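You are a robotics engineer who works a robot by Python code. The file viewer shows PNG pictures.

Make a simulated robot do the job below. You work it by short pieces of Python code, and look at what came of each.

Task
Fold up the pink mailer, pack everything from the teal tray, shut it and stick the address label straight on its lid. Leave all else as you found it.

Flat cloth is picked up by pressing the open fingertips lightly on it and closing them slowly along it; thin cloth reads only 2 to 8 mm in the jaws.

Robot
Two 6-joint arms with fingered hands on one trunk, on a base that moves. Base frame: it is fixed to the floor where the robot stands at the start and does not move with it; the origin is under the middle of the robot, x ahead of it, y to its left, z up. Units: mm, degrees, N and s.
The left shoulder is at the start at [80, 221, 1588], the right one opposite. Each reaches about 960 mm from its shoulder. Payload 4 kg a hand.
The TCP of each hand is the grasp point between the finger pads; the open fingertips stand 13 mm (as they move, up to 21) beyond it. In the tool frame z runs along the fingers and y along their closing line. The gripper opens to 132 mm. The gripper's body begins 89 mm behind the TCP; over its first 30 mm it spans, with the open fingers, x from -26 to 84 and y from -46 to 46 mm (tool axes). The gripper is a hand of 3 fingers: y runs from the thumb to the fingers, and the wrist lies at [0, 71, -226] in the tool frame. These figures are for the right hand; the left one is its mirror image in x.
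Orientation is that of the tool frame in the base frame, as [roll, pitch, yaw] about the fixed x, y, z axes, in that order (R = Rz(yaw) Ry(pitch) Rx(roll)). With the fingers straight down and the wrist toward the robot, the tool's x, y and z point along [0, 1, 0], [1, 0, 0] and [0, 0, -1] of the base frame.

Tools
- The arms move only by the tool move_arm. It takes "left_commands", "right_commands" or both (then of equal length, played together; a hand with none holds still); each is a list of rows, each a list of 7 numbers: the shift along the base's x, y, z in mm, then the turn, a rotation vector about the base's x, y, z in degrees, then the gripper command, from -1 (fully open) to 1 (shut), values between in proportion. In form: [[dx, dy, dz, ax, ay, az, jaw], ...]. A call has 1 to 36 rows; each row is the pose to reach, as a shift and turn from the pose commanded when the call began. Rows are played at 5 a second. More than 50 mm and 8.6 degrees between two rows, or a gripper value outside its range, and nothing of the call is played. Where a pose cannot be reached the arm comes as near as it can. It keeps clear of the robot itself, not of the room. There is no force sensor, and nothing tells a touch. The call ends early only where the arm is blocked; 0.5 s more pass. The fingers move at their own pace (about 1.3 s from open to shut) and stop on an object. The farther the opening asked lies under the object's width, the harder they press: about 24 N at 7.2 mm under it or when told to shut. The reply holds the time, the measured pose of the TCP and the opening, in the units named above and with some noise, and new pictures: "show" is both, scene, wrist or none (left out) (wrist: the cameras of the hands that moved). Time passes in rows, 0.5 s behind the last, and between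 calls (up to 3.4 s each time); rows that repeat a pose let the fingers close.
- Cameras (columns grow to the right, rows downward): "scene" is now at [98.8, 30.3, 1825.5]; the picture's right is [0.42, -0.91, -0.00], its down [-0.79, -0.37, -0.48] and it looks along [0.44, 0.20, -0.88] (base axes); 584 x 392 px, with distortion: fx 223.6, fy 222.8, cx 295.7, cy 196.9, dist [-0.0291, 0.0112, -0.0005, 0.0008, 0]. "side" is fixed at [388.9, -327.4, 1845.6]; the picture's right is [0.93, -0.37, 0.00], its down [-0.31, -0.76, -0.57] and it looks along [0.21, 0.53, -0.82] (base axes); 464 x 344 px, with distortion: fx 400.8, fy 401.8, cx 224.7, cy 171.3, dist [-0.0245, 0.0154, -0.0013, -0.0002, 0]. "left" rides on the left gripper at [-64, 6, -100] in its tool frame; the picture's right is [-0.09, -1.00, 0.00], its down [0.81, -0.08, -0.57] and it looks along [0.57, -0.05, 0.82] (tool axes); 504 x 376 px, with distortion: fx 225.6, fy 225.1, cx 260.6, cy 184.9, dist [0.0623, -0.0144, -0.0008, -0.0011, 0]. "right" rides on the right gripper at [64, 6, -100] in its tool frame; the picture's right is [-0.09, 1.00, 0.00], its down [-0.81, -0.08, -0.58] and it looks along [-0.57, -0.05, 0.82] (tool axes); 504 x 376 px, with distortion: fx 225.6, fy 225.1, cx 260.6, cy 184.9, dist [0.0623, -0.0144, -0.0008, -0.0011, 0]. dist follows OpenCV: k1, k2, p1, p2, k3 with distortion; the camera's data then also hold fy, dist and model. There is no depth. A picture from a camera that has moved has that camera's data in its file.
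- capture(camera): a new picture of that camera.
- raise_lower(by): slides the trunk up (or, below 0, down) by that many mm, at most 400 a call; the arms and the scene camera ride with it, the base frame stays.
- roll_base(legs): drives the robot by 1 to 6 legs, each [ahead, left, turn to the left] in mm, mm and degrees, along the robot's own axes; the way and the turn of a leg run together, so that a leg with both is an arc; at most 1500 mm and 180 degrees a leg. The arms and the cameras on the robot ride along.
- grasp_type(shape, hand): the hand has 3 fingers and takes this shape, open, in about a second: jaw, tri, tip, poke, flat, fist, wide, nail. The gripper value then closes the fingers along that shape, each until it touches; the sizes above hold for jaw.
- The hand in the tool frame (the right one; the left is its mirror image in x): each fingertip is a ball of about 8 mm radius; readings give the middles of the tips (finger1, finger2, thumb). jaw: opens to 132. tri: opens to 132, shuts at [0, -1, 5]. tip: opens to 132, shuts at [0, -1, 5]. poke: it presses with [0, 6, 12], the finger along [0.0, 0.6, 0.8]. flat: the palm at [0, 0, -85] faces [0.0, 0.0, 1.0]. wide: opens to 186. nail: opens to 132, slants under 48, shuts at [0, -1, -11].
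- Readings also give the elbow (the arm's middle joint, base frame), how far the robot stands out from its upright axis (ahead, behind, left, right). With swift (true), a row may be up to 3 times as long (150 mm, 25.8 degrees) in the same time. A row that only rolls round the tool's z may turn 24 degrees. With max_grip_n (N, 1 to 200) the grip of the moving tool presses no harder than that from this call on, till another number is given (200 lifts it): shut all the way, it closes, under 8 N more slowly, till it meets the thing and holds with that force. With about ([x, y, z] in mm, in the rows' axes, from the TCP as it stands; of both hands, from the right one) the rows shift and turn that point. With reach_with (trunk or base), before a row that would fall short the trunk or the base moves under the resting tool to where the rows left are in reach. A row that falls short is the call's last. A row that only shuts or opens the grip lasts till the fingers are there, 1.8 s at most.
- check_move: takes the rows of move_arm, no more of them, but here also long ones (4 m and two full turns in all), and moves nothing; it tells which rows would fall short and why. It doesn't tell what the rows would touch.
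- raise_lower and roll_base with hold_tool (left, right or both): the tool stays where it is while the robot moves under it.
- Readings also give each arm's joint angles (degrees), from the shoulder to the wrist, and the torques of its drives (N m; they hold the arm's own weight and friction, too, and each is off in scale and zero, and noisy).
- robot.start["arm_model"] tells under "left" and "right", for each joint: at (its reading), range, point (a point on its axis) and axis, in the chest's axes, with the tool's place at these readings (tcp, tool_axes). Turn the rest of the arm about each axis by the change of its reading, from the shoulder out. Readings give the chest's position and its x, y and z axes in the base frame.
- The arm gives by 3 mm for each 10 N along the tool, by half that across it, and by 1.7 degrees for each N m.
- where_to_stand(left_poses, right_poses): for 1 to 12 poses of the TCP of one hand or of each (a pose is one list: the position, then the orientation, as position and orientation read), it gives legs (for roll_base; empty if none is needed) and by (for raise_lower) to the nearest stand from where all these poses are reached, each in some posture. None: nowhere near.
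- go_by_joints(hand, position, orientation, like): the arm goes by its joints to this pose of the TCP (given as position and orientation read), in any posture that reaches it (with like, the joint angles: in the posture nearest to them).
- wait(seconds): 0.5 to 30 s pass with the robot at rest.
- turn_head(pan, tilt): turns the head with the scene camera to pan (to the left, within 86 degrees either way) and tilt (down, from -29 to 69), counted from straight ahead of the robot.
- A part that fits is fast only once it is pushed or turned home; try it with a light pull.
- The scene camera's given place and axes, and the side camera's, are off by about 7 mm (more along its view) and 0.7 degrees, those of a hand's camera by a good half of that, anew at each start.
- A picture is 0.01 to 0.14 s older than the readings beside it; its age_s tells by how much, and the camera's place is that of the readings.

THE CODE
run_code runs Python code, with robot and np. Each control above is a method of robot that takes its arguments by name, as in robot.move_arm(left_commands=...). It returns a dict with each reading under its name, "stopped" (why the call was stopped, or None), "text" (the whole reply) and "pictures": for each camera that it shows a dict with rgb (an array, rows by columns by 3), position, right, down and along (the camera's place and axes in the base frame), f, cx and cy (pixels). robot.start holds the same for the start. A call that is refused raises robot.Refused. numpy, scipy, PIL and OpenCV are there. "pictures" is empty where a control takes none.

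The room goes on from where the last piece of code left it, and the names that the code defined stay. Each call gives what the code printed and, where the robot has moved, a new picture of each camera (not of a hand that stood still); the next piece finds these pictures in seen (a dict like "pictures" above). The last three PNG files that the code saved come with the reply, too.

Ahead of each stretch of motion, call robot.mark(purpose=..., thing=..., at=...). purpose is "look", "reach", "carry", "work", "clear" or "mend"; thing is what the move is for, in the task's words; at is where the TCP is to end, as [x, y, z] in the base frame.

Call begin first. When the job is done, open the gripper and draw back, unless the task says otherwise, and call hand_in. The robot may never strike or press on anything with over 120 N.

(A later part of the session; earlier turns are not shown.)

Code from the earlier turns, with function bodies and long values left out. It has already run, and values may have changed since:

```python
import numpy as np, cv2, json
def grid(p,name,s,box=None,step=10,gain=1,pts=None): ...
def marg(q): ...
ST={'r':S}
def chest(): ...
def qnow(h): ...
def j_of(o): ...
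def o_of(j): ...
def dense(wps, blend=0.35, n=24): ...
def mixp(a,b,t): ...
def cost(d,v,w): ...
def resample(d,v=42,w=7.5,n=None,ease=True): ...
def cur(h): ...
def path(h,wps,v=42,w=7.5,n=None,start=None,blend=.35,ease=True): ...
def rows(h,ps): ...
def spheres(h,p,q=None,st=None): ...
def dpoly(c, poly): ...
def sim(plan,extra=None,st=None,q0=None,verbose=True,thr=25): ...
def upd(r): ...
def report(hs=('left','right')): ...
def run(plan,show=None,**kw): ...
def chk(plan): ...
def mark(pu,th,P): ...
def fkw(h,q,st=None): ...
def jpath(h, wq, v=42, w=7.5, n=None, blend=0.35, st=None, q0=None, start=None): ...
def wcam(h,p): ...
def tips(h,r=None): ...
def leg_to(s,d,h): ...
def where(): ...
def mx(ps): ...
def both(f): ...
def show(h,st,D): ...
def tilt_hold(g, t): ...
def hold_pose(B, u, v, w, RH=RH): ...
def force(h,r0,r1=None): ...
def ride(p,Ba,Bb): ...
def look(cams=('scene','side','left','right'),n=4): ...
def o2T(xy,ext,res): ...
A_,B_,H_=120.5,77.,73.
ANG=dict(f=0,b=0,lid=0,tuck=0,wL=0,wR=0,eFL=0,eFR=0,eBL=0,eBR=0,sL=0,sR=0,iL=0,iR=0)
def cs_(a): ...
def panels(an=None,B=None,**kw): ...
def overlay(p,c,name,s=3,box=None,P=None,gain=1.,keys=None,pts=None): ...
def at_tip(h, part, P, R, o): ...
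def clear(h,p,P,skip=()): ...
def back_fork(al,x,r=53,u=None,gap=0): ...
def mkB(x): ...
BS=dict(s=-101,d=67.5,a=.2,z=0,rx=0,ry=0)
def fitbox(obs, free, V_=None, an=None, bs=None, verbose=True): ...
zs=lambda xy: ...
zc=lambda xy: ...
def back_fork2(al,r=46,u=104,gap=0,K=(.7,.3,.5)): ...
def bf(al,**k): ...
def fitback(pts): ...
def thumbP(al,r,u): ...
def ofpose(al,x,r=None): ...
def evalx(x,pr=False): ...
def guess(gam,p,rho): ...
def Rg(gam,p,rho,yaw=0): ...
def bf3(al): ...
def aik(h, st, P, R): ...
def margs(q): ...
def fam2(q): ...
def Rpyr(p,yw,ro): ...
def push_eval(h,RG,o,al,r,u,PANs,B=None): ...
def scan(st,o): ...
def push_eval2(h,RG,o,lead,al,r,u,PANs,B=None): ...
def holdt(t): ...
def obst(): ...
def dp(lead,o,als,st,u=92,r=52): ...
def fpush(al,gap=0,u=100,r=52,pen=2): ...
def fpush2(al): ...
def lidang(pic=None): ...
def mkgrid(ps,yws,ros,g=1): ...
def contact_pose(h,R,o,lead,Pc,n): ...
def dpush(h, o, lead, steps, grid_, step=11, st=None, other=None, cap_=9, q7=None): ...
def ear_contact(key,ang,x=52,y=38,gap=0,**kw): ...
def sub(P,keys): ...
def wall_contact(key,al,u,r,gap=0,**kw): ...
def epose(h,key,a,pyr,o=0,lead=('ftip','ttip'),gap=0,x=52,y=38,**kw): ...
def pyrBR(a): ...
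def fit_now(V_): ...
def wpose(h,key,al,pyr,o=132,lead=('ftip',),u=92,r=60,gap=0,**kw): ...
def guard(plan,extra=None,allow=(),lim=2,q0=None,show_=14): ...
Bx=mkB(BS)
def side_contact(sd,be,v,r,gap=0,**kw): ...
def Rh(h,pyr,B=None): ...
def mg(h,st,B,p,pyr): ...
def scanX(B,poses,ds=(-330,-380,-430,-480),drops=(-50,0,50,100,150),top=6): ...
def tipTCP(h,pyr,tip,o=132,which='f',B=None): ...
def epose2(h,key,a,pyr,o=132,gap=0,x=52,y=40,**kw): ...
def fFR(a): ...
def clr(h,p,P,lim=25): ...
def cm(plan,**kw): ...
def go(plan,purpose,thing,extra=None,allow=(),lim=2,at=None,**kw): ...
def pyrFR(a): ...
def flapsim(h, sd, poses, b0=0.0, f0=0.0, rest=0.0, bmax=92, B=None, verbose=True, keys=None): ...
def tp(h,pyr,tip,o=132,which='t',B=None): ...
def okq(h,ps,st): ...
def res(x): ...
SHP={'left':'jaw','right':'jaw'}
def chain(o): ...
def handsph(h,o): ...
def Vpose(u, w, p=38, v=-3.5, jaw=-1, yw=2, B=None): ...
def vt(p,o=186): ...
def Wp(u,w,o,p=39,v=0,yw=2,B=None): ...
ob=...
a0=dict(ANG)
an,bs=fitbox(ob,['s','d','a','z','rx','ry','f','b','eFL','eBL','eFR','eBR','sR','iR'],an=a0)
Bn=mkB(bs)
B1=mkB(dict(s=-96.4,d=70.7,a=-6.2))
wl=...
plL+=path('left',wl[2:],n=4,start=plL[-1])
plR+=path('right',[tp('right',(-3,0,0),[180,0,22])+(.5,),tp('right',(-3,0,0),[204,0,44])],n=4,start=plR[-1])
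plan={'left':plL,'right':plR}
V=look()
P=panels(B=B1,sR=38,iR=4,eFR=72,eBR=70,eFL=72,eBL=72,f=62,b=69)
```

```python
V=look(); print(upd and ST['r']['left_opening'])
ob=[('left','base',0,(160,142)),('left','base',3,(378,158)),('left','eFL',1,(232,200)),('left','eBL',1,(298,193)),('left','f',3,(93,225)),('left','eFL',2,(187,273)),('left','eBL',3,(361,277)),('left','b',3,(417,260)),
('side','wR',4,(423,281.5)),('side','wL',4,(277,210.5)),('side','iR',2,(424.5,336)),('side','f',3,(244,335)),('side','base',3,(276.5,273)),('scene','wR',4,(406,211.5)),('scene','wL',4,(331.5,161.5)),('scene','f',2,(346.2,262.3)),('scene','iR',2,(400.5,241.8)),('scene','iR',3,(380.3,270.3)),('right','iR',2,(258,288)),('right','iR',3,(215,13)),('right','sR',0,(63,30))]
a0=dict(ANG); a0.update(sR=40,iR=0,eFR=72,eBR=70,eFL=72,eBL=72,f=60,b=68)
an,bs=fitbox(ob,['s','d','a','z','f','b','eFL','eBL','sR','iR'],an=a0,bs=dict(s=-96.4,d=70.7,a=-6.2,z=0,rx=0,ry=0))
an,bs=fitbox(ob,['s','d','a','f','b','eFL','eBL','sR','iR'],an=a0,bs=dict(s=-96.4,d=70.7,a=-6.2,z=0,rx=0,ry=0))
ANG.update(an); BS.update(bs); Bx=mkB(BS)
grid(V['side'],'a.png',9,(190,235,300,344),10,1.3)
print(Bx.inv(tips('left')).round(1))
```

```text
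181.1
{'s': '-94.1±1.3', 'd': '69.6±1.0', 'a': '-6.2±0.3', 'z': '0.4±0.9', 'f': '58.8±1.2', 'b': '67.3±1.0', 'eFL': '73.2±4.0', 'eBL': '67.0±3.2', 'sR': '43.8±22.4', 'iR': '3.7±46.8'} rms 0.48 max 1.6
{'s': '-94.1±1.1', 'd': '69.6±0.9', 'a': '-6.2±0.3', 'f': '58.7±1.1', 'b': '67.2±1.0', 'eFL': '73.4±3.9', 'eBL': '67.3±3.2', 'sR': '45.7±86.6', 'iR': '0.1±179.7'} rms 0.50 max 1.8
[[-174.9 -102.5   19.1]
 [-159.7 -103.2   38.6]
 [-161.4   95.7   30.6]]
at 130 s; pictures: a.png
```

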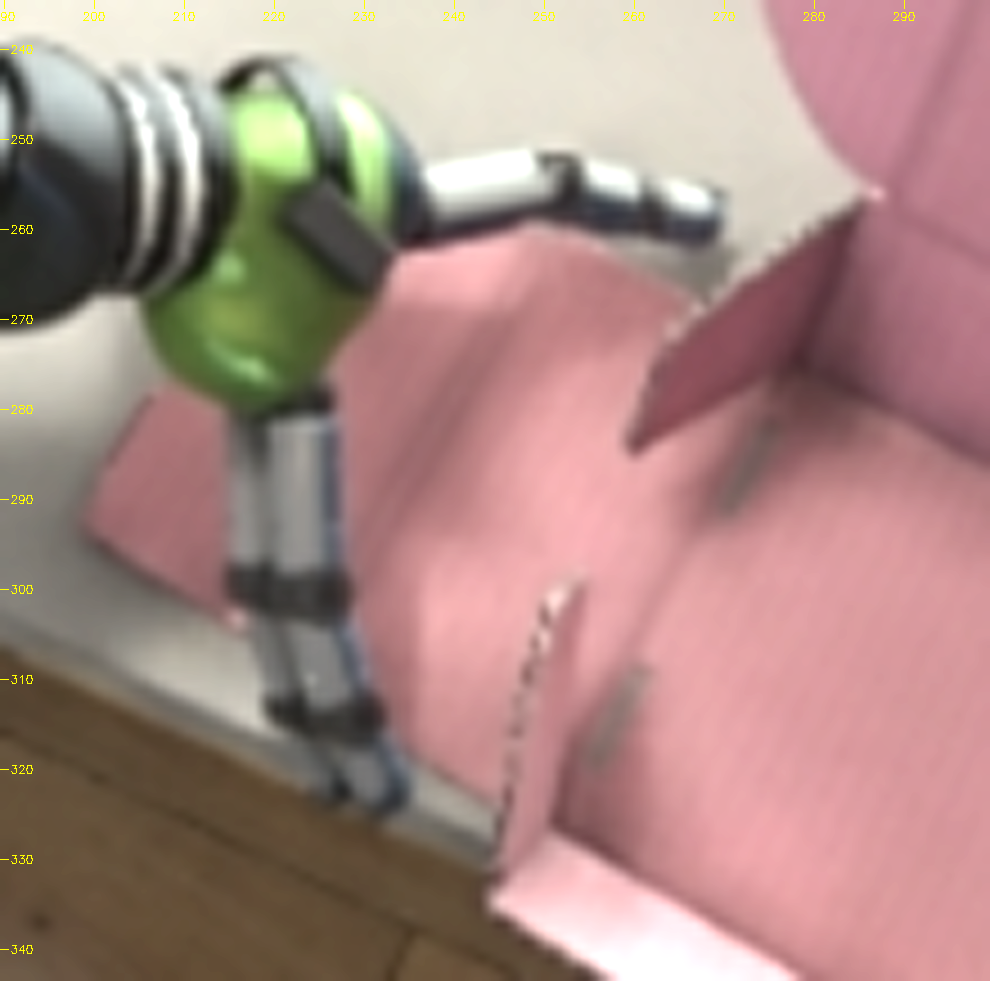

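```python
def chainw(j):
    t=(j+1)/2; a=np.radians(np.array([48.7,36.3,36.2])*(1-t)+np.array([17.5,-21.5,-47])*t); L=np.array([46.6,31.6,26.2])
    return np.vstack([[32,-90],np.array([32,-90])+np.cumsum(np.c_[L*np.sin(a),L*np.cos(a)],0)])
def handsph(h,o):
    sg=1 if h=='right' else -1; out=[]; ch=chainw(j_of(o)) if SHP[h]=='wide' else chain(o)
    for x,s,nm in((12,1,'f'),(-12,1,'f'),(0,-1,'t')):
        for i in range(3):
            for a in(0,.25,.5,.75):
                p=ch[i]+(ch[i+1]-ch[i])*a; out.append((x,s*p[0],p[1],10.5-i,nm+'link'))
        out.append((x,s*ch[3][0],ch[3][1],8,nm+'tip'))
    for y in(-20,0,20): out+=[(0,y,-112,28,'palm')]
    out+=[(0,12,-150,45,'body'),(0,35,-180,40,'body'),(sg*70,6,-106,17,'cam'),(sg*42,6,-118,10,'cam'),(0,71,-226,62,'wrist')]
    return np.array([o_[:3] for o_ in out],float),np.array([o_[3] for o_ in out],float),[o_[4] for o_ in out]
print(chainw(.097)[3],chainw(-.58)[3],chainw(-1)[3])
def Wq(u,w,j=-1,v=-5,p=39,yw=2): x=Wp(u,w,186,p,v,yw); return (x[0],x[1],j)
plL=path('left',[Wq(-136,35)+(.5,),Wq(-122,26)],n=4)
plL+=[plL[-1]]; plL+=path('left',[Wq(-118,29,-.58,v=-1)],n=4,start=plL[-1]); plL+=[plL[-1]]*2
plR=path('right',[tp('right',(-3,0,0),[165,0,45])+(.5,),tp('right',(-3,0,0),[129.5,0,46])],n=8)
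for a,b in zip(plL,plR+[plR[-1]]*5):
    y,z=chainw(a[2])[3]; print(round(a[2],2),Bx.inv(a[0]+np.array([[-12,y,z],[12,y,z],[0,-y,z]])@a[1].T).round().tolist(),Bx.inv(b[0]+b[1]@[0,-74.3,5]).round())
plan={'left':plL,'right':plR}
guard(plan,sub(panels(),['base','sL','iL','lid','wL','wR','tuck']))
```

```text
[54.6  7. ] [84.6 -1.8] [101.2 -12.6]
-1.0 [[-167.0, -105.0, 23.0], [-152.0, -105.0, 41.0], [-152.0, 97.0, 32.0]] [196.  -1.  44.]
-1.0 [[-150.0, -106.0, 24.0], [-135.0, -106.0, 43.0], [-135.0, 96.0, 33.0]] [185.  -1.  44.]
-1.0 [[-138.0, -106.0, 20.0], [-123.0, -106.0, 38.0], [-123.0, 96.0, 29.0]] [174.  -0.  45.]
-1.0 [[-133.0, -106.0, 16.0], [-118.0, -106.0, 35.0], [-118.0, 96.0, 26.0]] [163.  -0.  45.]
-1.0 [[-133.0, -106.0, 16.0], [-118.0, -106.0, 35.0], [-118.0, 96.0, 26.0]] [152.  -0.  45.]
-0.91 [[-130.0, -102.0, 15.0], [-115.0, -102.0, 34.0], [-115.0, 94.0, 25.0]] [141.   0.  46.]
-0.75 [[-125.0, -94.0, 14.0], [-110.0, -95.0, 33.0], [-111.0, 89.0, 23.0]] [133.  -0.  46.]
-0.64 [[-121.0, -88.0, 13.0], [-106.0, -89.0, 32.0], [-108.0, 85.0, 22.0]] [130.   0.  46.]
-0.58 [[-120.0, -86.0, 13.0], [-105.0, -86.0, 31.0], [-106.0, 83.0, 22.0]] [130.   0.  46.]
-0.58 [[-120.0, -86.0, 13.0], [-105.0, -86.0, 31.0], [-106.0, 83.0, 22.0]] [130.   0.  46.]
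-0.58 [[-120.0, -86.0, 13.0], [-105.0, -86.0, 31.0], [-106.0, 83.0, 22.0]] [130.   0.  46.]
left 11 rows, margin [93. 81. 45. 96. 48. 33.] end [  9.  15.  51.  68. -64. 139.] | base/flink 8@8, base/ftip 6@8, base/ttip 13@8, iL/cam 12@3, sL/flink 8@8, sL/ftip 6@8, table/cam 13@3, table/flink 8@8, table/ftip 5@8, table/ttip 14@8, tablefront/flink 8@8, tablefront/ftip 5@8
right 11 rows, margin [ 72.  60.  67. 111.  20.  57.] end [  24.   -6.   80.   53.  -85. -107.] | 
   hand-hand 234@8
at 130 s; pictures: none, as the robot has not moved
```

```python
r0=ST['r']
go(plan,'work','pink mailer walls',sub(panels(),['base','sL','iL','lid','wL','wR','tuck']),show='none',max_grip_n=12)
V=look(); print(ST['r']['left_fingertips'],Bx.inv(tips('left')).round(1),Bx.inv(tips('right')).round(1))
P=panels(sR=90,iR=0,eFR=90,eBR=90,f=90,b=90)
overlay(V['scene'],'scene','a.png',7,(265,140,425,290),P,1.2)
overlay(V['side'],'side','b.png',4,(180,170,464,344),P)
overlay(V['left'],'left','c.png',2,None,P,1.2,keys=['f','eFL','base','eBL','sL','b','eFR','eBR'])
```

```text
left 11 rows, margin [93. 81. 45. 96. 48. 33.] end [  9.  15.  51.  68. -64. 139.] | base/flink 8@8, base/ftip 6@8, base/ttip 13@8, iL/cam 12@3, sL/flink 8@8, sL/ftip 6@8, table/cam 13@3, table/flink 8@8, table/ftip 5@8, table/ttip 14@8, tablefront/flink 8@8, tablefront/ftip 5@8
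right 11 rows, margin [ 72.  60.  67. 111.  20.  57.] end [  24.   -6.   80.   53.  -85. -107.] | 
   hand-hand 234@8
left T [-205.    81.2  842.3] err [-1.5  3.4  1.7] rot 0.5 open 163.7 q [ 10.  14.  53.  68. -64. 139.]
right T [ 44.5  55.4 940.8] err [ 1.2 -0.2  1.1] rot 0.8 open 131.1 q [  25.   -6.   81.   52.  -86. -106.]
[[-12.5, 78.7, 0.7], [11.6, 90.6, -6.4], [0.2, -89.6, -5.4]] [[-121.2  -78.9   11.8]
 [-111.9  -91.2   34.9]
 [-112.9   89.1   26.6]] [[138.3 -10.7 194.9]
 [137.   12.7 194.8]
 [131.6   0.4  47. ]]
at 133 s; pictures: scene, right, left, side, a.png, b.png, c.png
```

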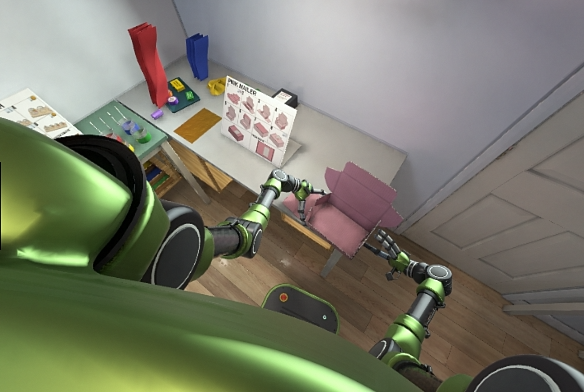

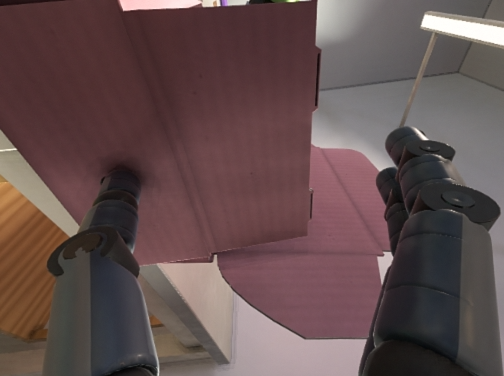

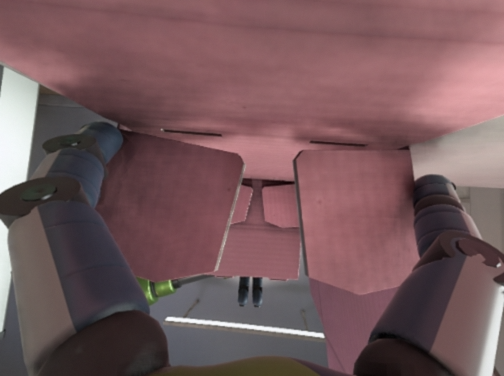

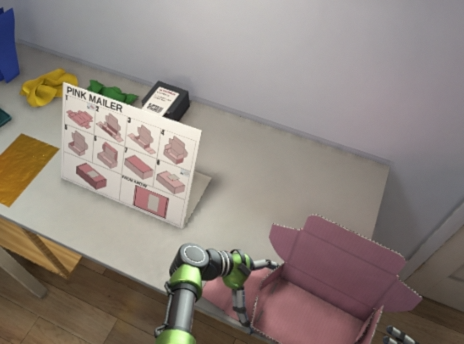

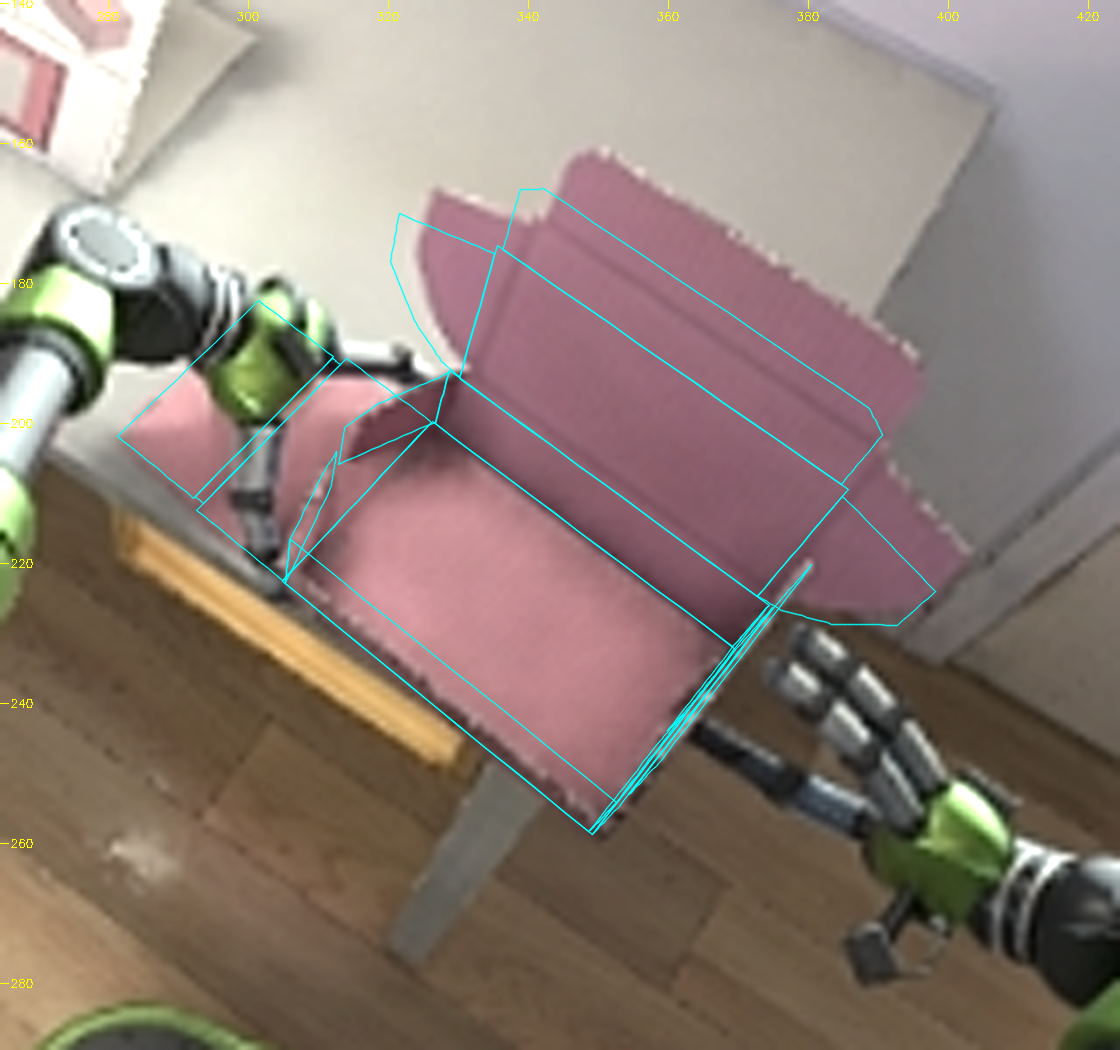

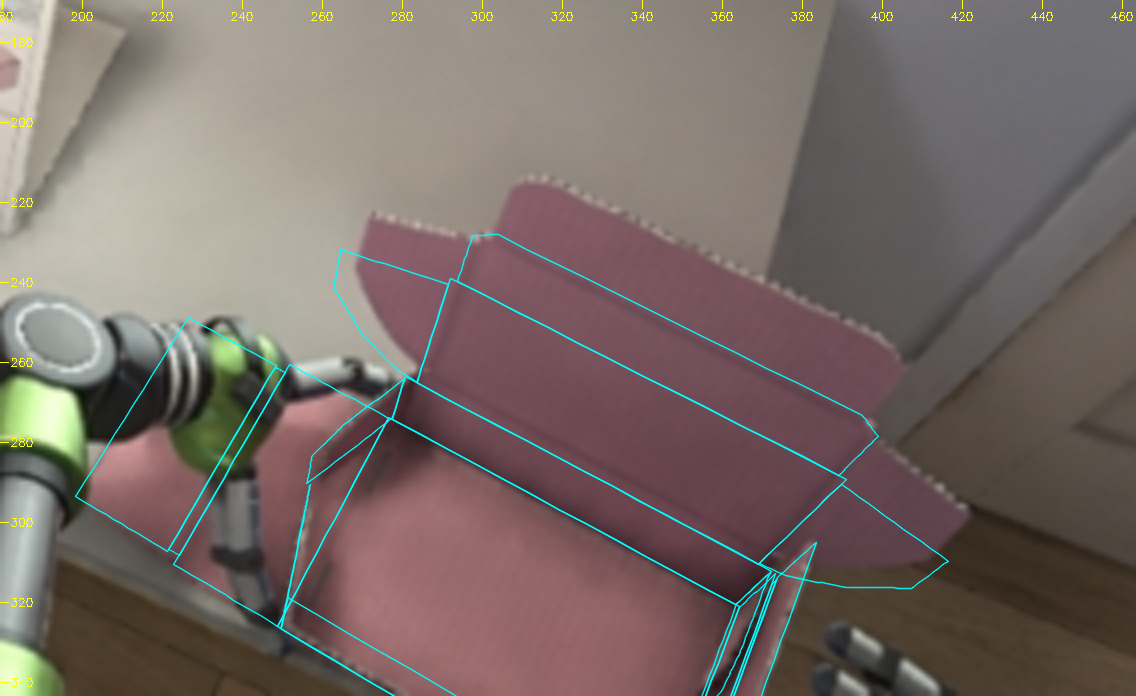

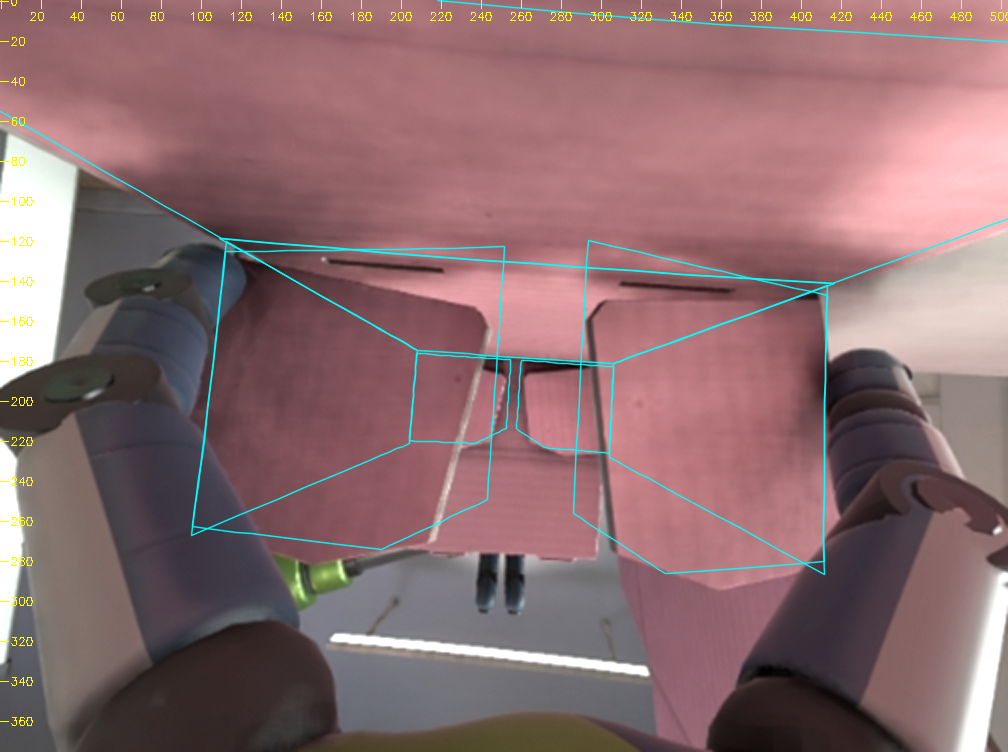

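```python
grid(V['left'],'a.png',8,(200,140,330,300),10,1.6)
ob=[('left','base',0,(119,126)),('left','base',3,(410,146)),('left','eFL',(1,2),(241,175)),('left','eFL',2,(216,272)),('left','eBL',(1,2),(295,170)),('left','eBL',2,(306,277)),('left','eBL',3,(360,294)),('left','eFL',3,(166,280)),('left','base',(1,2),(256,180)),
('side','wR',4,(421.5,296.5)),('side','wL',4,(272.7,223)),('side','b',3,(283,261)),('side','base',3,(277.5,274)),('scene','wR',4,(403,218.5)),('scene','wL',4,(326.7,166.7)),('scene','f',2,(351.3,255.3)),('scene','f',(2,3),(325,235.3)),('scene','iR',2,(380,220)),('right','iR',2,(307,236)),('right','iR',3,(316,0.5)),('right','sR',2,(212,255)),('left','iR',2,(298,278))]
a0=dict(ANG); a0.update(sR=90,iR=0,eFR=90,eBR=90,eFL=72,eBL=72,f=84,b=84)
an,bs=fitbox(ob,['s','d','a','z','rx','ry','f','b','lid','eFL','eBL','sR','iR'],an=a0)
Bn=mkB(bs); print(Bx.inv(panels(an,Bn)['base']).round(1))
for h in('left','right'): print(Bn.inv(tips(h)).round(1))
print(force('left',r0)[0].round(1),force('right',r0)[0].round(1))
overlay(V['right'],'right','b.png',2,None,panels(an,Bn),1.5,keys=['sR','iR','eBR','b'])
```

```text
{'s': '-89.2±1.5', 'd': '69.9±1.3', 'a': '-6.2±0.5', 'z': '0.1±0.9', 'rx': '0.1±0.6', 'ry': '-0.4±0.4', 'f': '81.1±1.7', 'b': '81.1±2.0', 'lid': '-0.6±3.6', 'eFL': '71.4±4.4', 'eBL': '67.7±3.7', 'sR': '90.2±2.4', 'iR': '4.0±4.7'} rms 0.43 max 1.6
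[[-115.6  -76.4    0.6]
 [ 125.4  -76.1    2.3]
 [ 125.2   77.9    2.6]
 [-115.8   77.6    0.9]]
[[-126.   -79.5   12.7]
 [-116.6  -91.8   35.8]
 [-117.4   88.6   27.2]]
[[134.8 -11.3 193.9]
 [133.5  12.1 193.8]
 [127.1  -0.4  46.1]]
[ 5.5 -1.9 -1.4] [-6.1 -3.3 -2.8]
at 133 s; pictures: a.png, b.png
```

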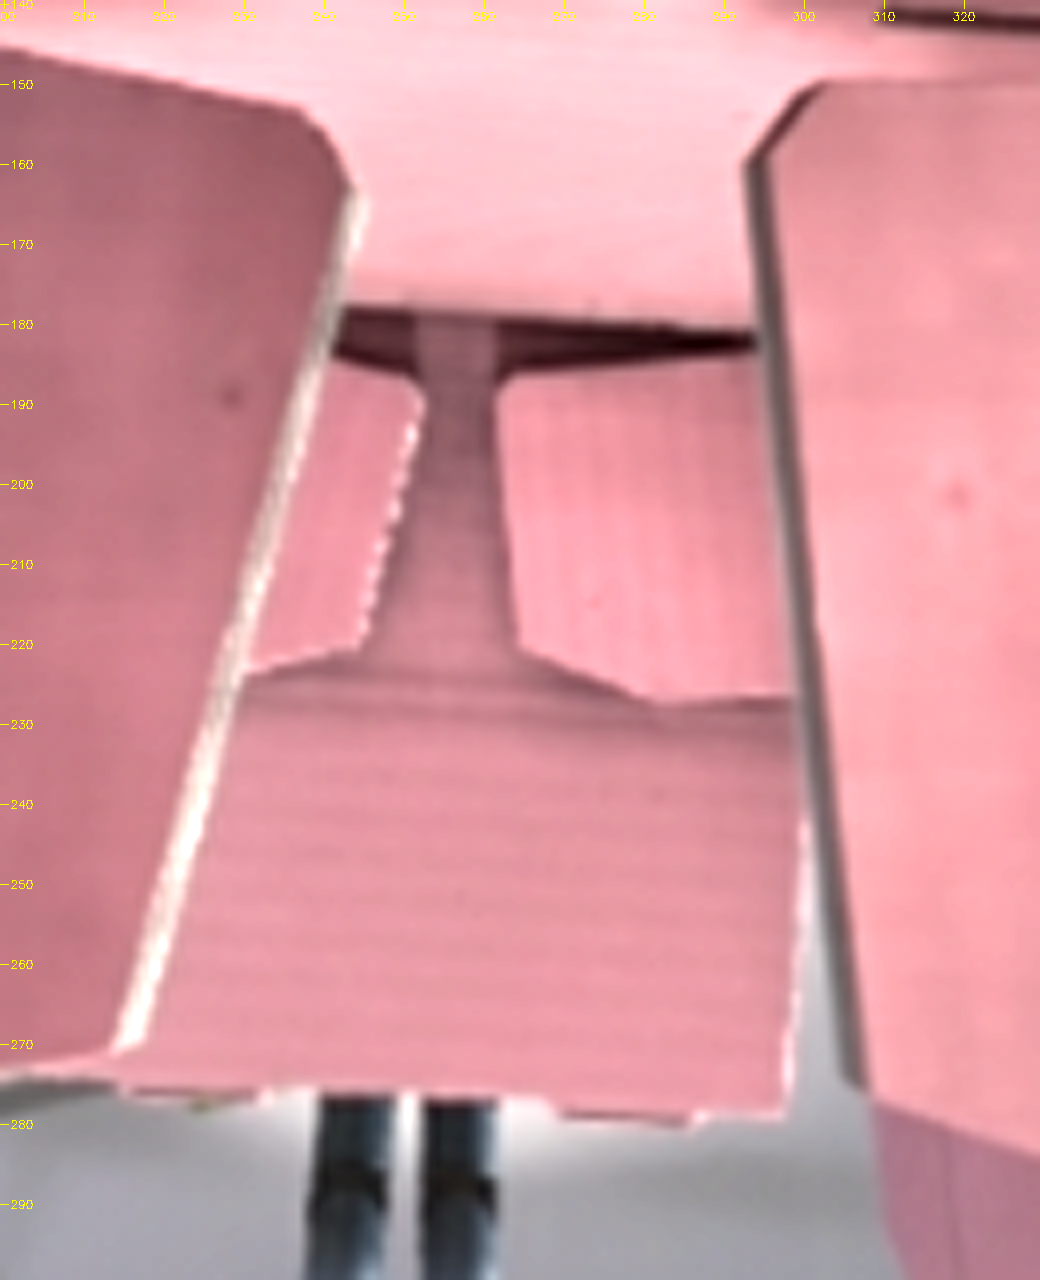

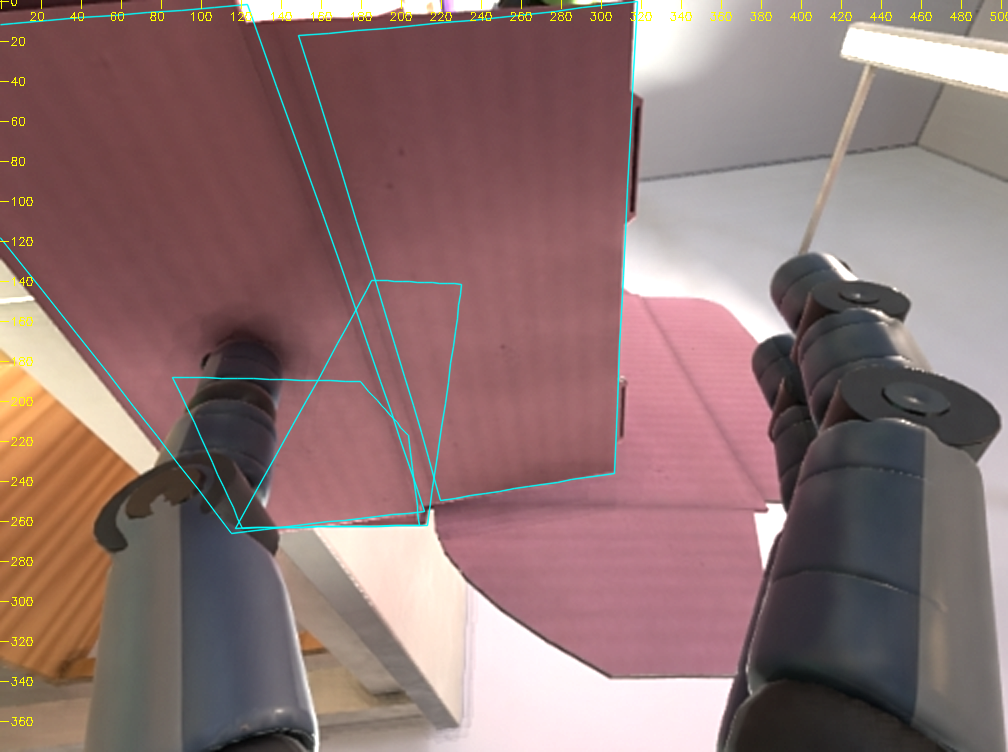

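```python
ANG.update(an); BS.update(s=bs['s'],d=bs['d'],a=bs['a']); Bx=mkB(BS)
def rollpose(h,phi,r=32,tw=46,tu=128.5,gap=0,v=0,B=None,outer='t'):
    # outer digit on the outer wall at (tu,tw); the other on the inner wall at r from its hinge
    g=1 if h=='right' else -1; H2=np.array([A_-7.5*cs_(phi/2)[1],75.2+7.5*cs_(phi/2)[0]]); co,si=cs_(phi)
    F=H2+r*np.array([-si,co])+(9+gap)*np.array([co,si]); T=np.array([tu,tw]); d=F-T
    pitch=np.degrees(np.arctan2(-d[0],d[1])); o=np.linalg.norm(d)-16.6
    R=Rh(h,(pitch,0,0 if outer=='t' else 180),B); M=(F+T)/2
    return ((B or Bx).p([g*M[0],v,M[1]])-R@np.array([0,0,5.]),R,j_of(o))
for a in((0,40,46,128,6),(0,34),(30,32,47,129),(60,32,48,129.5)):
    p=rollpose('right',*a); print(a,round(o_of(p[2])),Bx.inv(p[0]+p[1]@[0,8.3+o_of(p[2])/2,5]).round(),Bx.inv(p[0]+p[1]@[0,-8.3-o_of(p[2])/2,5]).round())
c=cur('right'); print(Bx.inv(c[0]+c[1]@[0,-74.3,5]))
w0=rollpose('right',0,46,46,125.5,5)
plR=path('right',[w0],n=4,ease=False)+path('right',[rollpose('right',12,36,46.5,126.5)+(.5,),rollpose('right',35,33,47,128)+(.5,),rollpose('right',62,32,48,129)],n=6,start=w0)
L=cur('left'); plan={'right':plR,'left':[(L[0],L[1],-.58)]*len(plR)}
for p in plR: print(round(o_of(p[2])),Bx.inv(p[0]+p[1]@[0,8.3+o_of(p[2])/2,5]).round(),Bx.inv(p[0]+p[1]@[0,-8.3-o_of(p[2])/2,5]).round())
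guard(plan,sub(panels(),['lid','wL','wR','tuck'])); print(cm(plan)[:80])
```

```text
(0, 40, 46, 128, 6) 60 [136.   0. 123.] [128.   0.  46.]
(0, 34) 54 [130.  -0. 117.] [129.  -0.  46.]
(30, 32, 47, 129) 54 [110.   0. 115.] [129.  -0.  47.]
(60, 32, 48, 129.5) 51 [ 94.  -0. 105.] [130.  -0.  48.]
[124.7  -0.9  46. ]
116 [133.  -1. 178.] [125.  -1.  46.]
99 [134.  -0. 162.] [125.  -0.  46.]
83 [134.  -0. 145.] [125.  -0.  46.]
67 [134.   0. 129.] [126.   0.  46.]
62 [128.   0. 125.] [126.   0.  46.]
57 [118.  -0. 119.] [127.  -0.  46.]
55 [109.  -0. 115.] [128.  -0.  47.]
53 [101.   0. 111.] [129.   0.  47.]
51 [ 95.  -0. 107.] [129.  -0.  48.]
51 [ 93.  -0. 105.] [129.  -0.  48.]
left 10 rows, margin [98. 81. 49. 96. 51. 34.] end [  9.  15.  51.  68. -64. 138.] | table/flink 8@0, table/ftip 5@0, table/ttip 14@0, tablefront/flink 8@0, tablefront/ftip 5@0
right 10 rows, margin [ 82.  58.  51. 108.  30.  57.] end [  7.  -8.  96.  17. -85. -80.] | 
   hand-hand 212@9
every row is in reach
left fingertips at the last pose, as now bent (base frame)
at 133 s; pictures: scene, side
```

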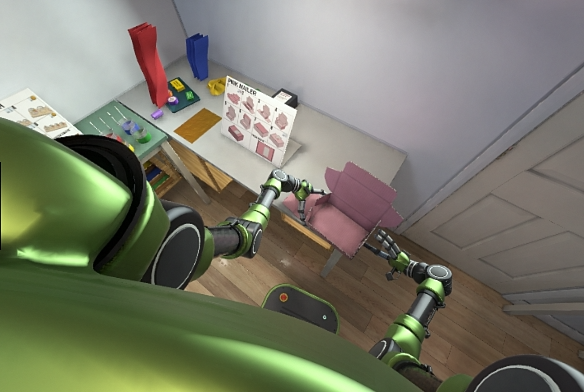

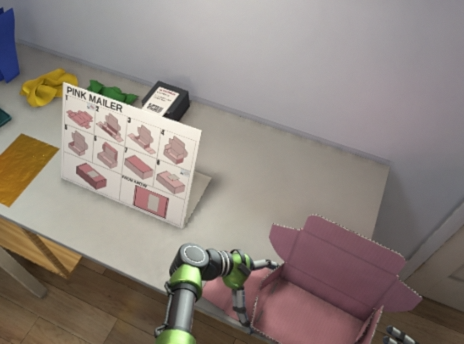

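```python
plR=[p if i<4 else (p[0],p[1],j_of(61 if i==4 else 54)) for i,p in enumerate(plR)]
plan={'right':plR,'left':[(L[0],L[1],-.58)]*len(plR)}
go(plan,'work','pink mailer right side wall',sub(panels(),['lid','wL','wR','tuck']),show='none',max_grip_n=20)
V=look(); print(ST['r']['left_fingertips'],Bx.inv(tips('left')).round(1),Bx.inv(tips('right')).round(1))
P=panels(sR=90,iR=62,eFR=90,eBR=90,f=87,b=87)
overlay(V['right'],'right','a.png',2,None,P,1.5,keys=['sR','iR','tR','eBR','eFR','b','f'])
overlay(V['side'],'side','b.png',4,(180,170,464,344),P)
overlay(V['left'],'left','c.png',3,(90,100,430,330),P,1.3,keys=['base','eFR','eBR','iR'])
```

```text
left 10 rows, margin [98. 81. 49. 96. 51. 34.] end [  9.  15.  51.  68. -64. 138.] | table/flink 8@0, table/ftip 5@0, table/ttip 14@0, tablefront/flink 8@0, tablefront/ftip 5@0
right 10 rows, margin [ 82.  58.  51. 108.  30.  57.] end [  7.  -8.  96.  17. -85. -80.] | 
   hand-hand 211@9
right T [ 25.1  58.7 900. ] err [0.7 0.8 1.2] rot 0.3 open 45.0 q [  7.  -9.  97.  17. -85. -81.]
left T [-204.6   81.4  841.5] err [-1.1  3.3  0.9] rot 0.3 open 146.6 q [ 10.  15.  52.  68. -64. 139.]
[[-11.5, 76.2, 3.7], [11.9, 88.9, -3.9], [0.5, -84.0, -0.9]] [[-123.3  -76.8   10.2]
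 [-114.9  -89.9   33.1]
 [-113.1   83.1   22.9]] [[ 93.4 -10.6 103.9]
 [ 94.4  12.8 102.2]
 [129.    0.3  51.1]]
at 136 s; pictures: scene, right, left, side, a.png, b.png, c.png
```

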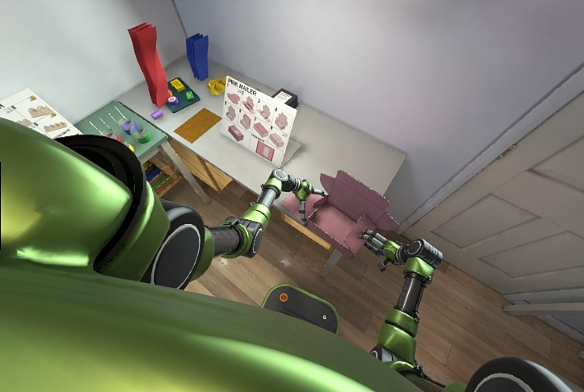

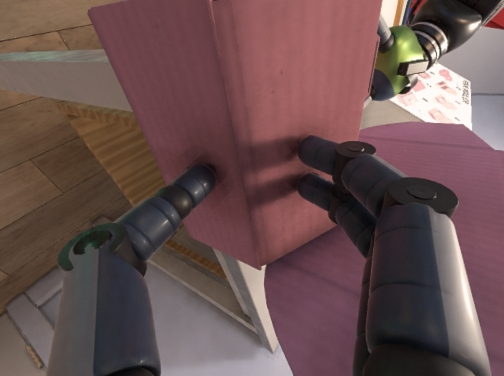

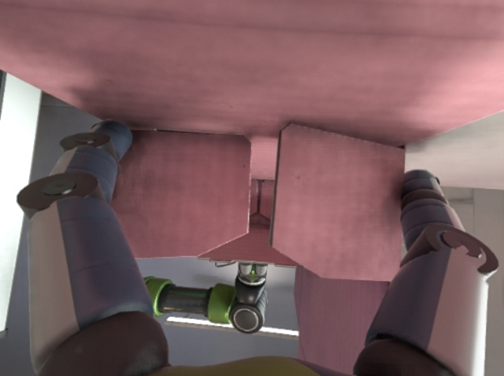

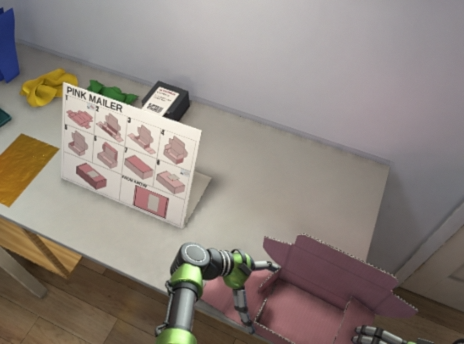

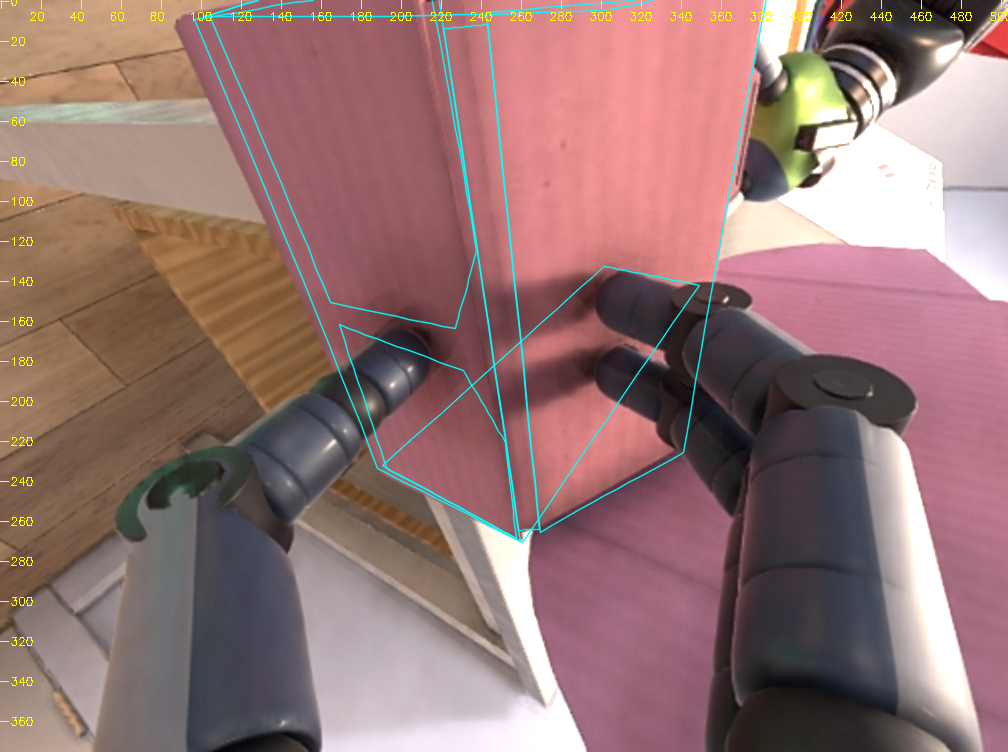

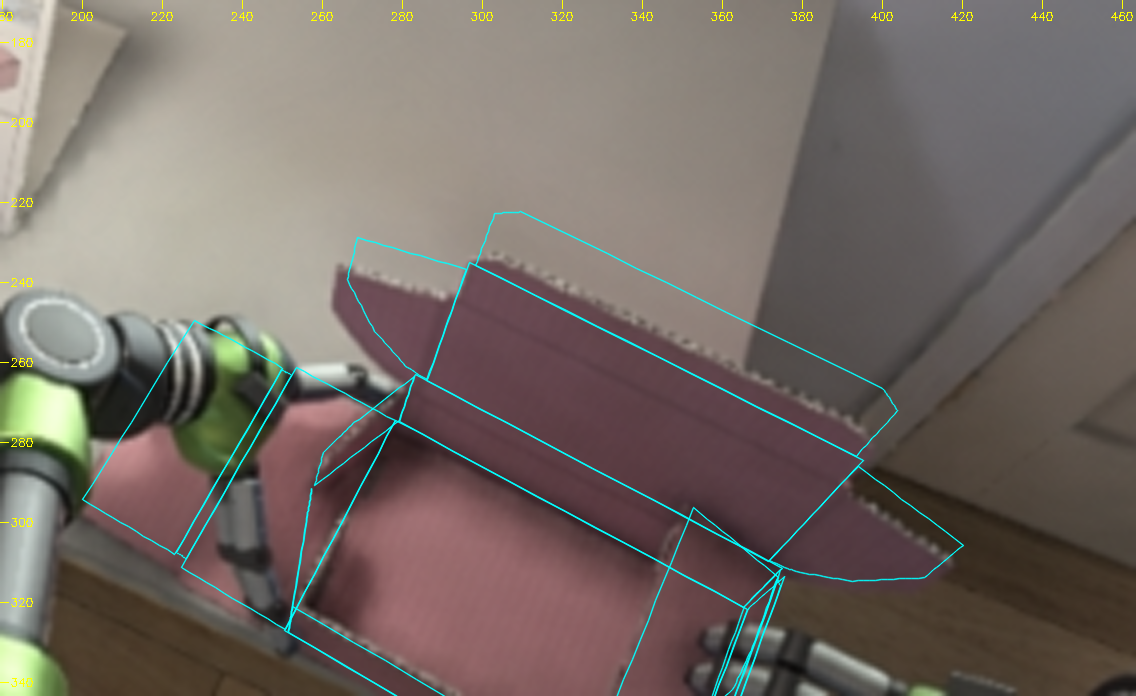

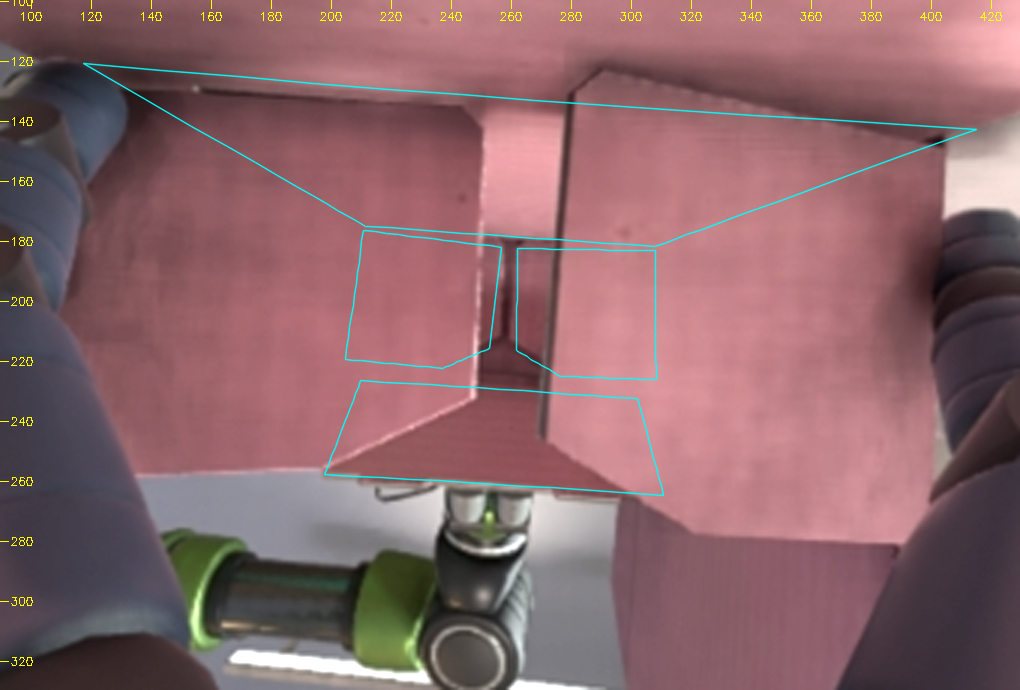

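```python
def j_of(o): return float(np.clip((132-o)/74-1,-1,1))
def o_of(j): return max(132-74*(j+1),0)
wp=[rollpose('right',90,31,49,128.5)+(.5,),rollpose('right',120,31,47,126,-1)+(.5,),rollpose('right',150,32,43,124.5,-2)+(.5,),rollpose('right',174,32,38,123,-3)]
plR=path('right',wp,n=10)
Rf=Rh('right',(75,0,0)); fin=(Bx.p([116.5,0,39])-Rf@[0,0,5.],Rf,1)
plR+=[mixp(plR[-1],fin,.6),fin,fin]
for p in plR: print(round(o_of(p[2])),Bx.inv(p[0]+p[1]@[0,8.3+o_of(p[2])/2,5]).round(),Bx.inv(p[0]+p[1]@[0,-8.3-o_of(p[2])/2,5]).round(),round(np.degrees(np.arcsin(-p[1][2,2]))))
ANG.update(f=90,b=91,sR=90,eFR=90,eBR=90)
r=go({'right':plR},'work','pink mailer right inner wall',sub(panels(),['lid','wL','wR','tuck','f','b']),show='none')
print([l for l in r['text'].split('\n') if not l.startswith(('left_','right_','chest','head','robot','stands','trunk'))])
V=look(); print(r['right_fingertips'],Bx.inv(tips('left')).round(1),Bx.inv(tips('right')).round(1))
P=panels(iR=180)
overlay(V['right'],'right','a.png',2,None,P,1.5,keys=['sR','iR','tR','base'])
overlay(V['side'],'side','b.png',4,(180,170,464,344),P)
grid(V['left'],'c.png',3,(90,100,430,330),20,1.3)
```

```text
44 [ 92.  -0. 100.] [128.  -0.  50.] 36
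44 [89. -0. 96.] [128.   0.  50.] 41
43 [86. -0. 91.] [128.   0.  49.] 46
40 [84. -0. 85.] [128.  -0.  49.] 51
37 [83. -0. 78.] [127.   0.  48.] 56
32 [84. -0. 71.] [126.  -0.  47.] 61
27 [86.  0. 63.] [126.  -0.  46.] 66
20 [90.  0. 55.] [125.   0.  44.] 71
9 [99.  0. 48.] [124.   0.  40.] 72
4 [104.   0.  44.] [123.  -0.  38.] 72
0 [107.  -0.  42.] [123.   0.  38.] 74
0 [108.   0.  41.] [125.  -0.  37.] 75
0 [108.   0.  41.] [125.  -0.  37.] 75
right 13 rows, margin [ 90.  58.  48. 143.  10.  94.] end [ -17.    1.   90.  -21. -105.  -58.] | tuck/wrist 12@11
   hand-hand 193@7
right T [ 27.6  57.4 862.2] err [-0.1  0.3 -1.4] rot 0.1 open 25.4 q [ -17.    0.   91.  -21. -105.  -58.]
['t: 139.3', "right joints allow a turn about the tool's z of: [20.0, -110.0]"]
[[12.0, 16.6, 3.3], [-12.1, 17.1, 3.5], [-0.3, -15.1, 0.8]] [[-122.4  -77.4    8.6]
 [-112.3  -88.7   32.4]
 [-111.3   82.6   22.2]] [[100.6 -11.9  43.5]
 [100.   12.2  43.4]
 [131.8   0.4  37.7]]
at 140 s; pictures: scene, right, left, side, a.png, b.png, c.png
```

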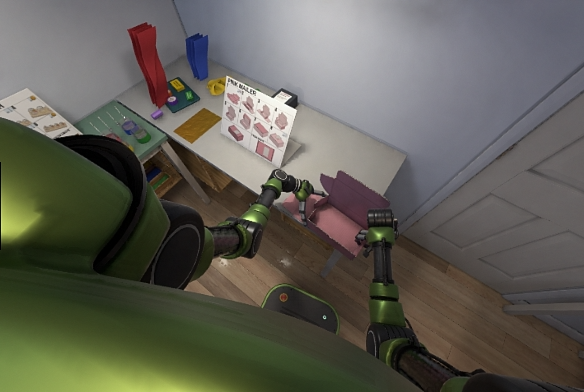

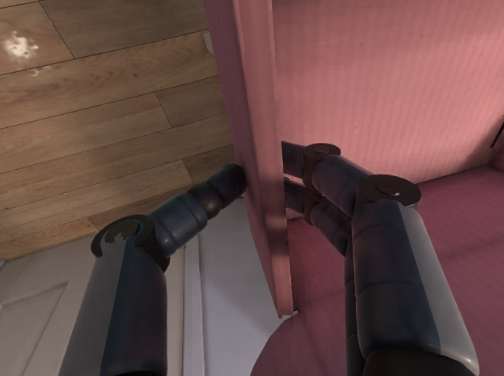

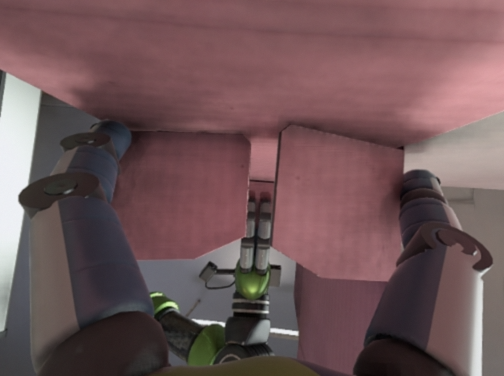

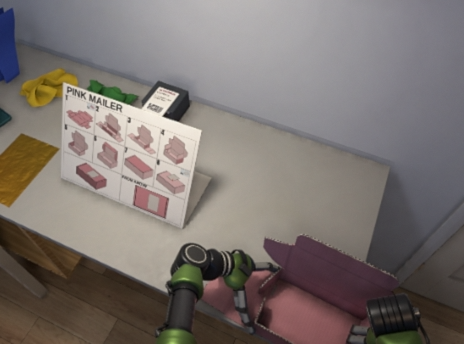

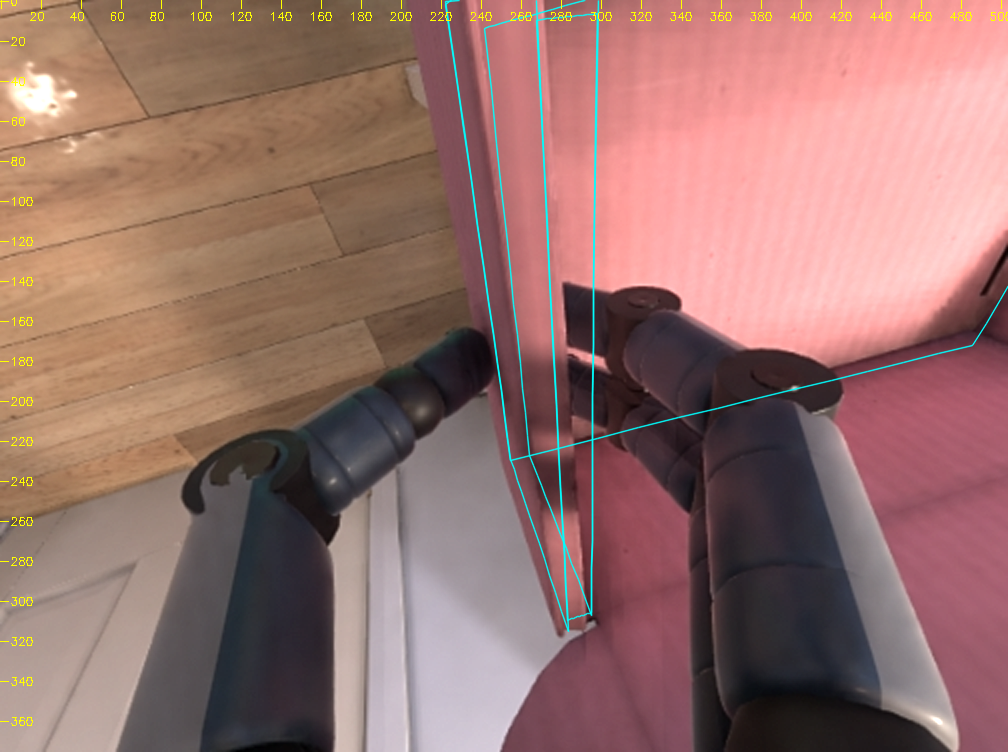

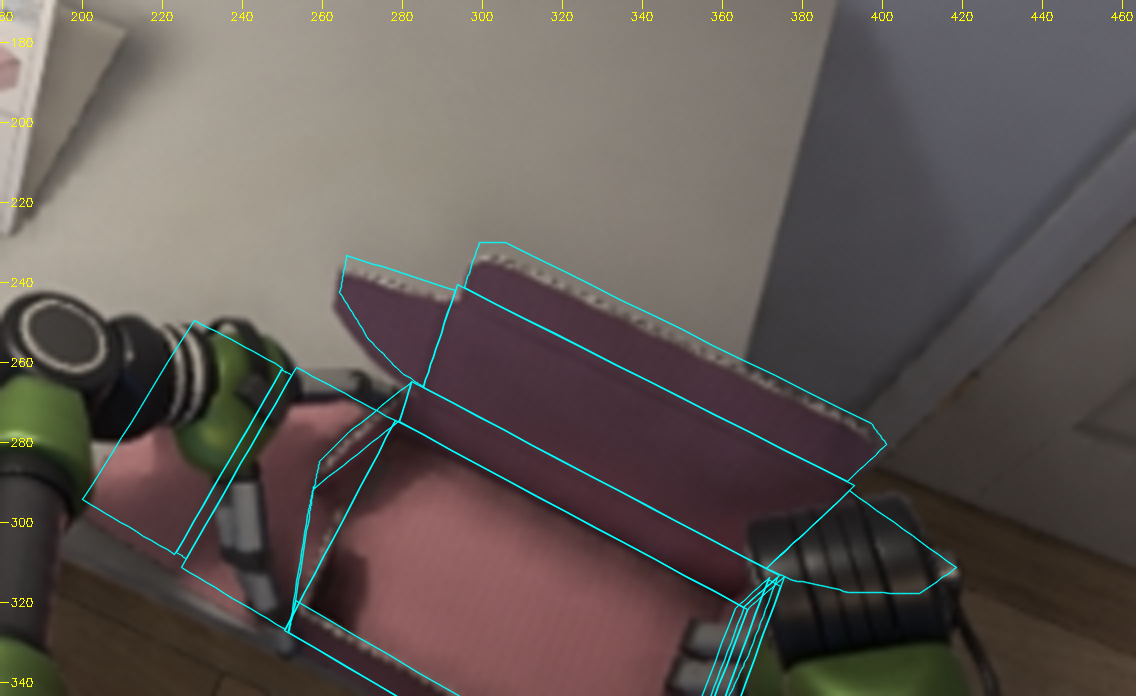

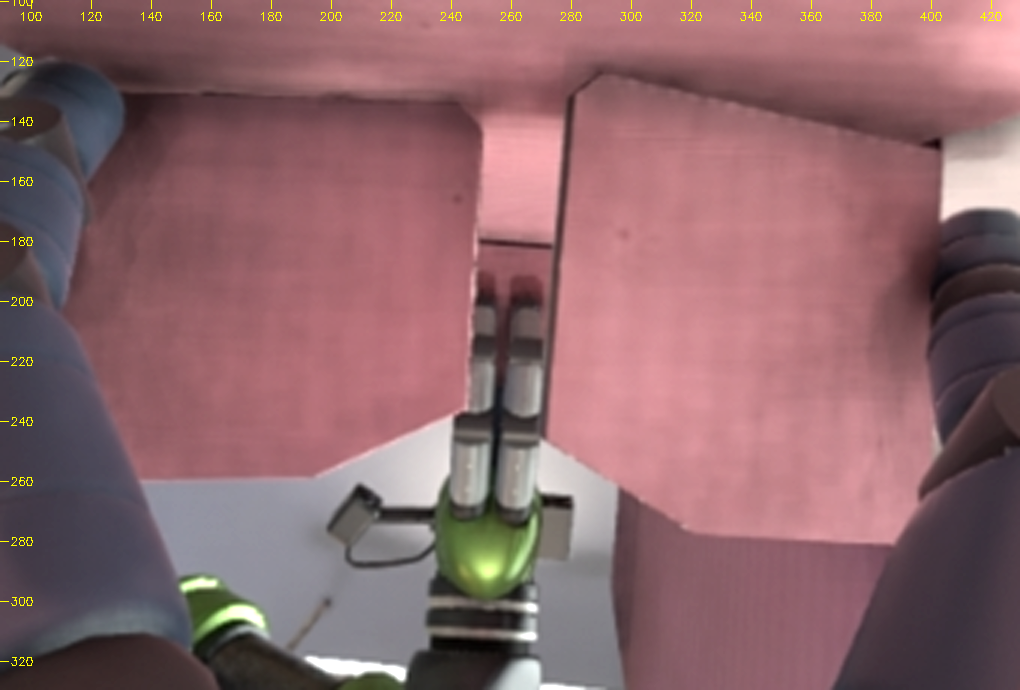

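```python
r_=robot.capture(camera='right'); print(r_['text'][:1500])
```

```text
taken
at 140 s; pictures: none, as the robot has not moved
```

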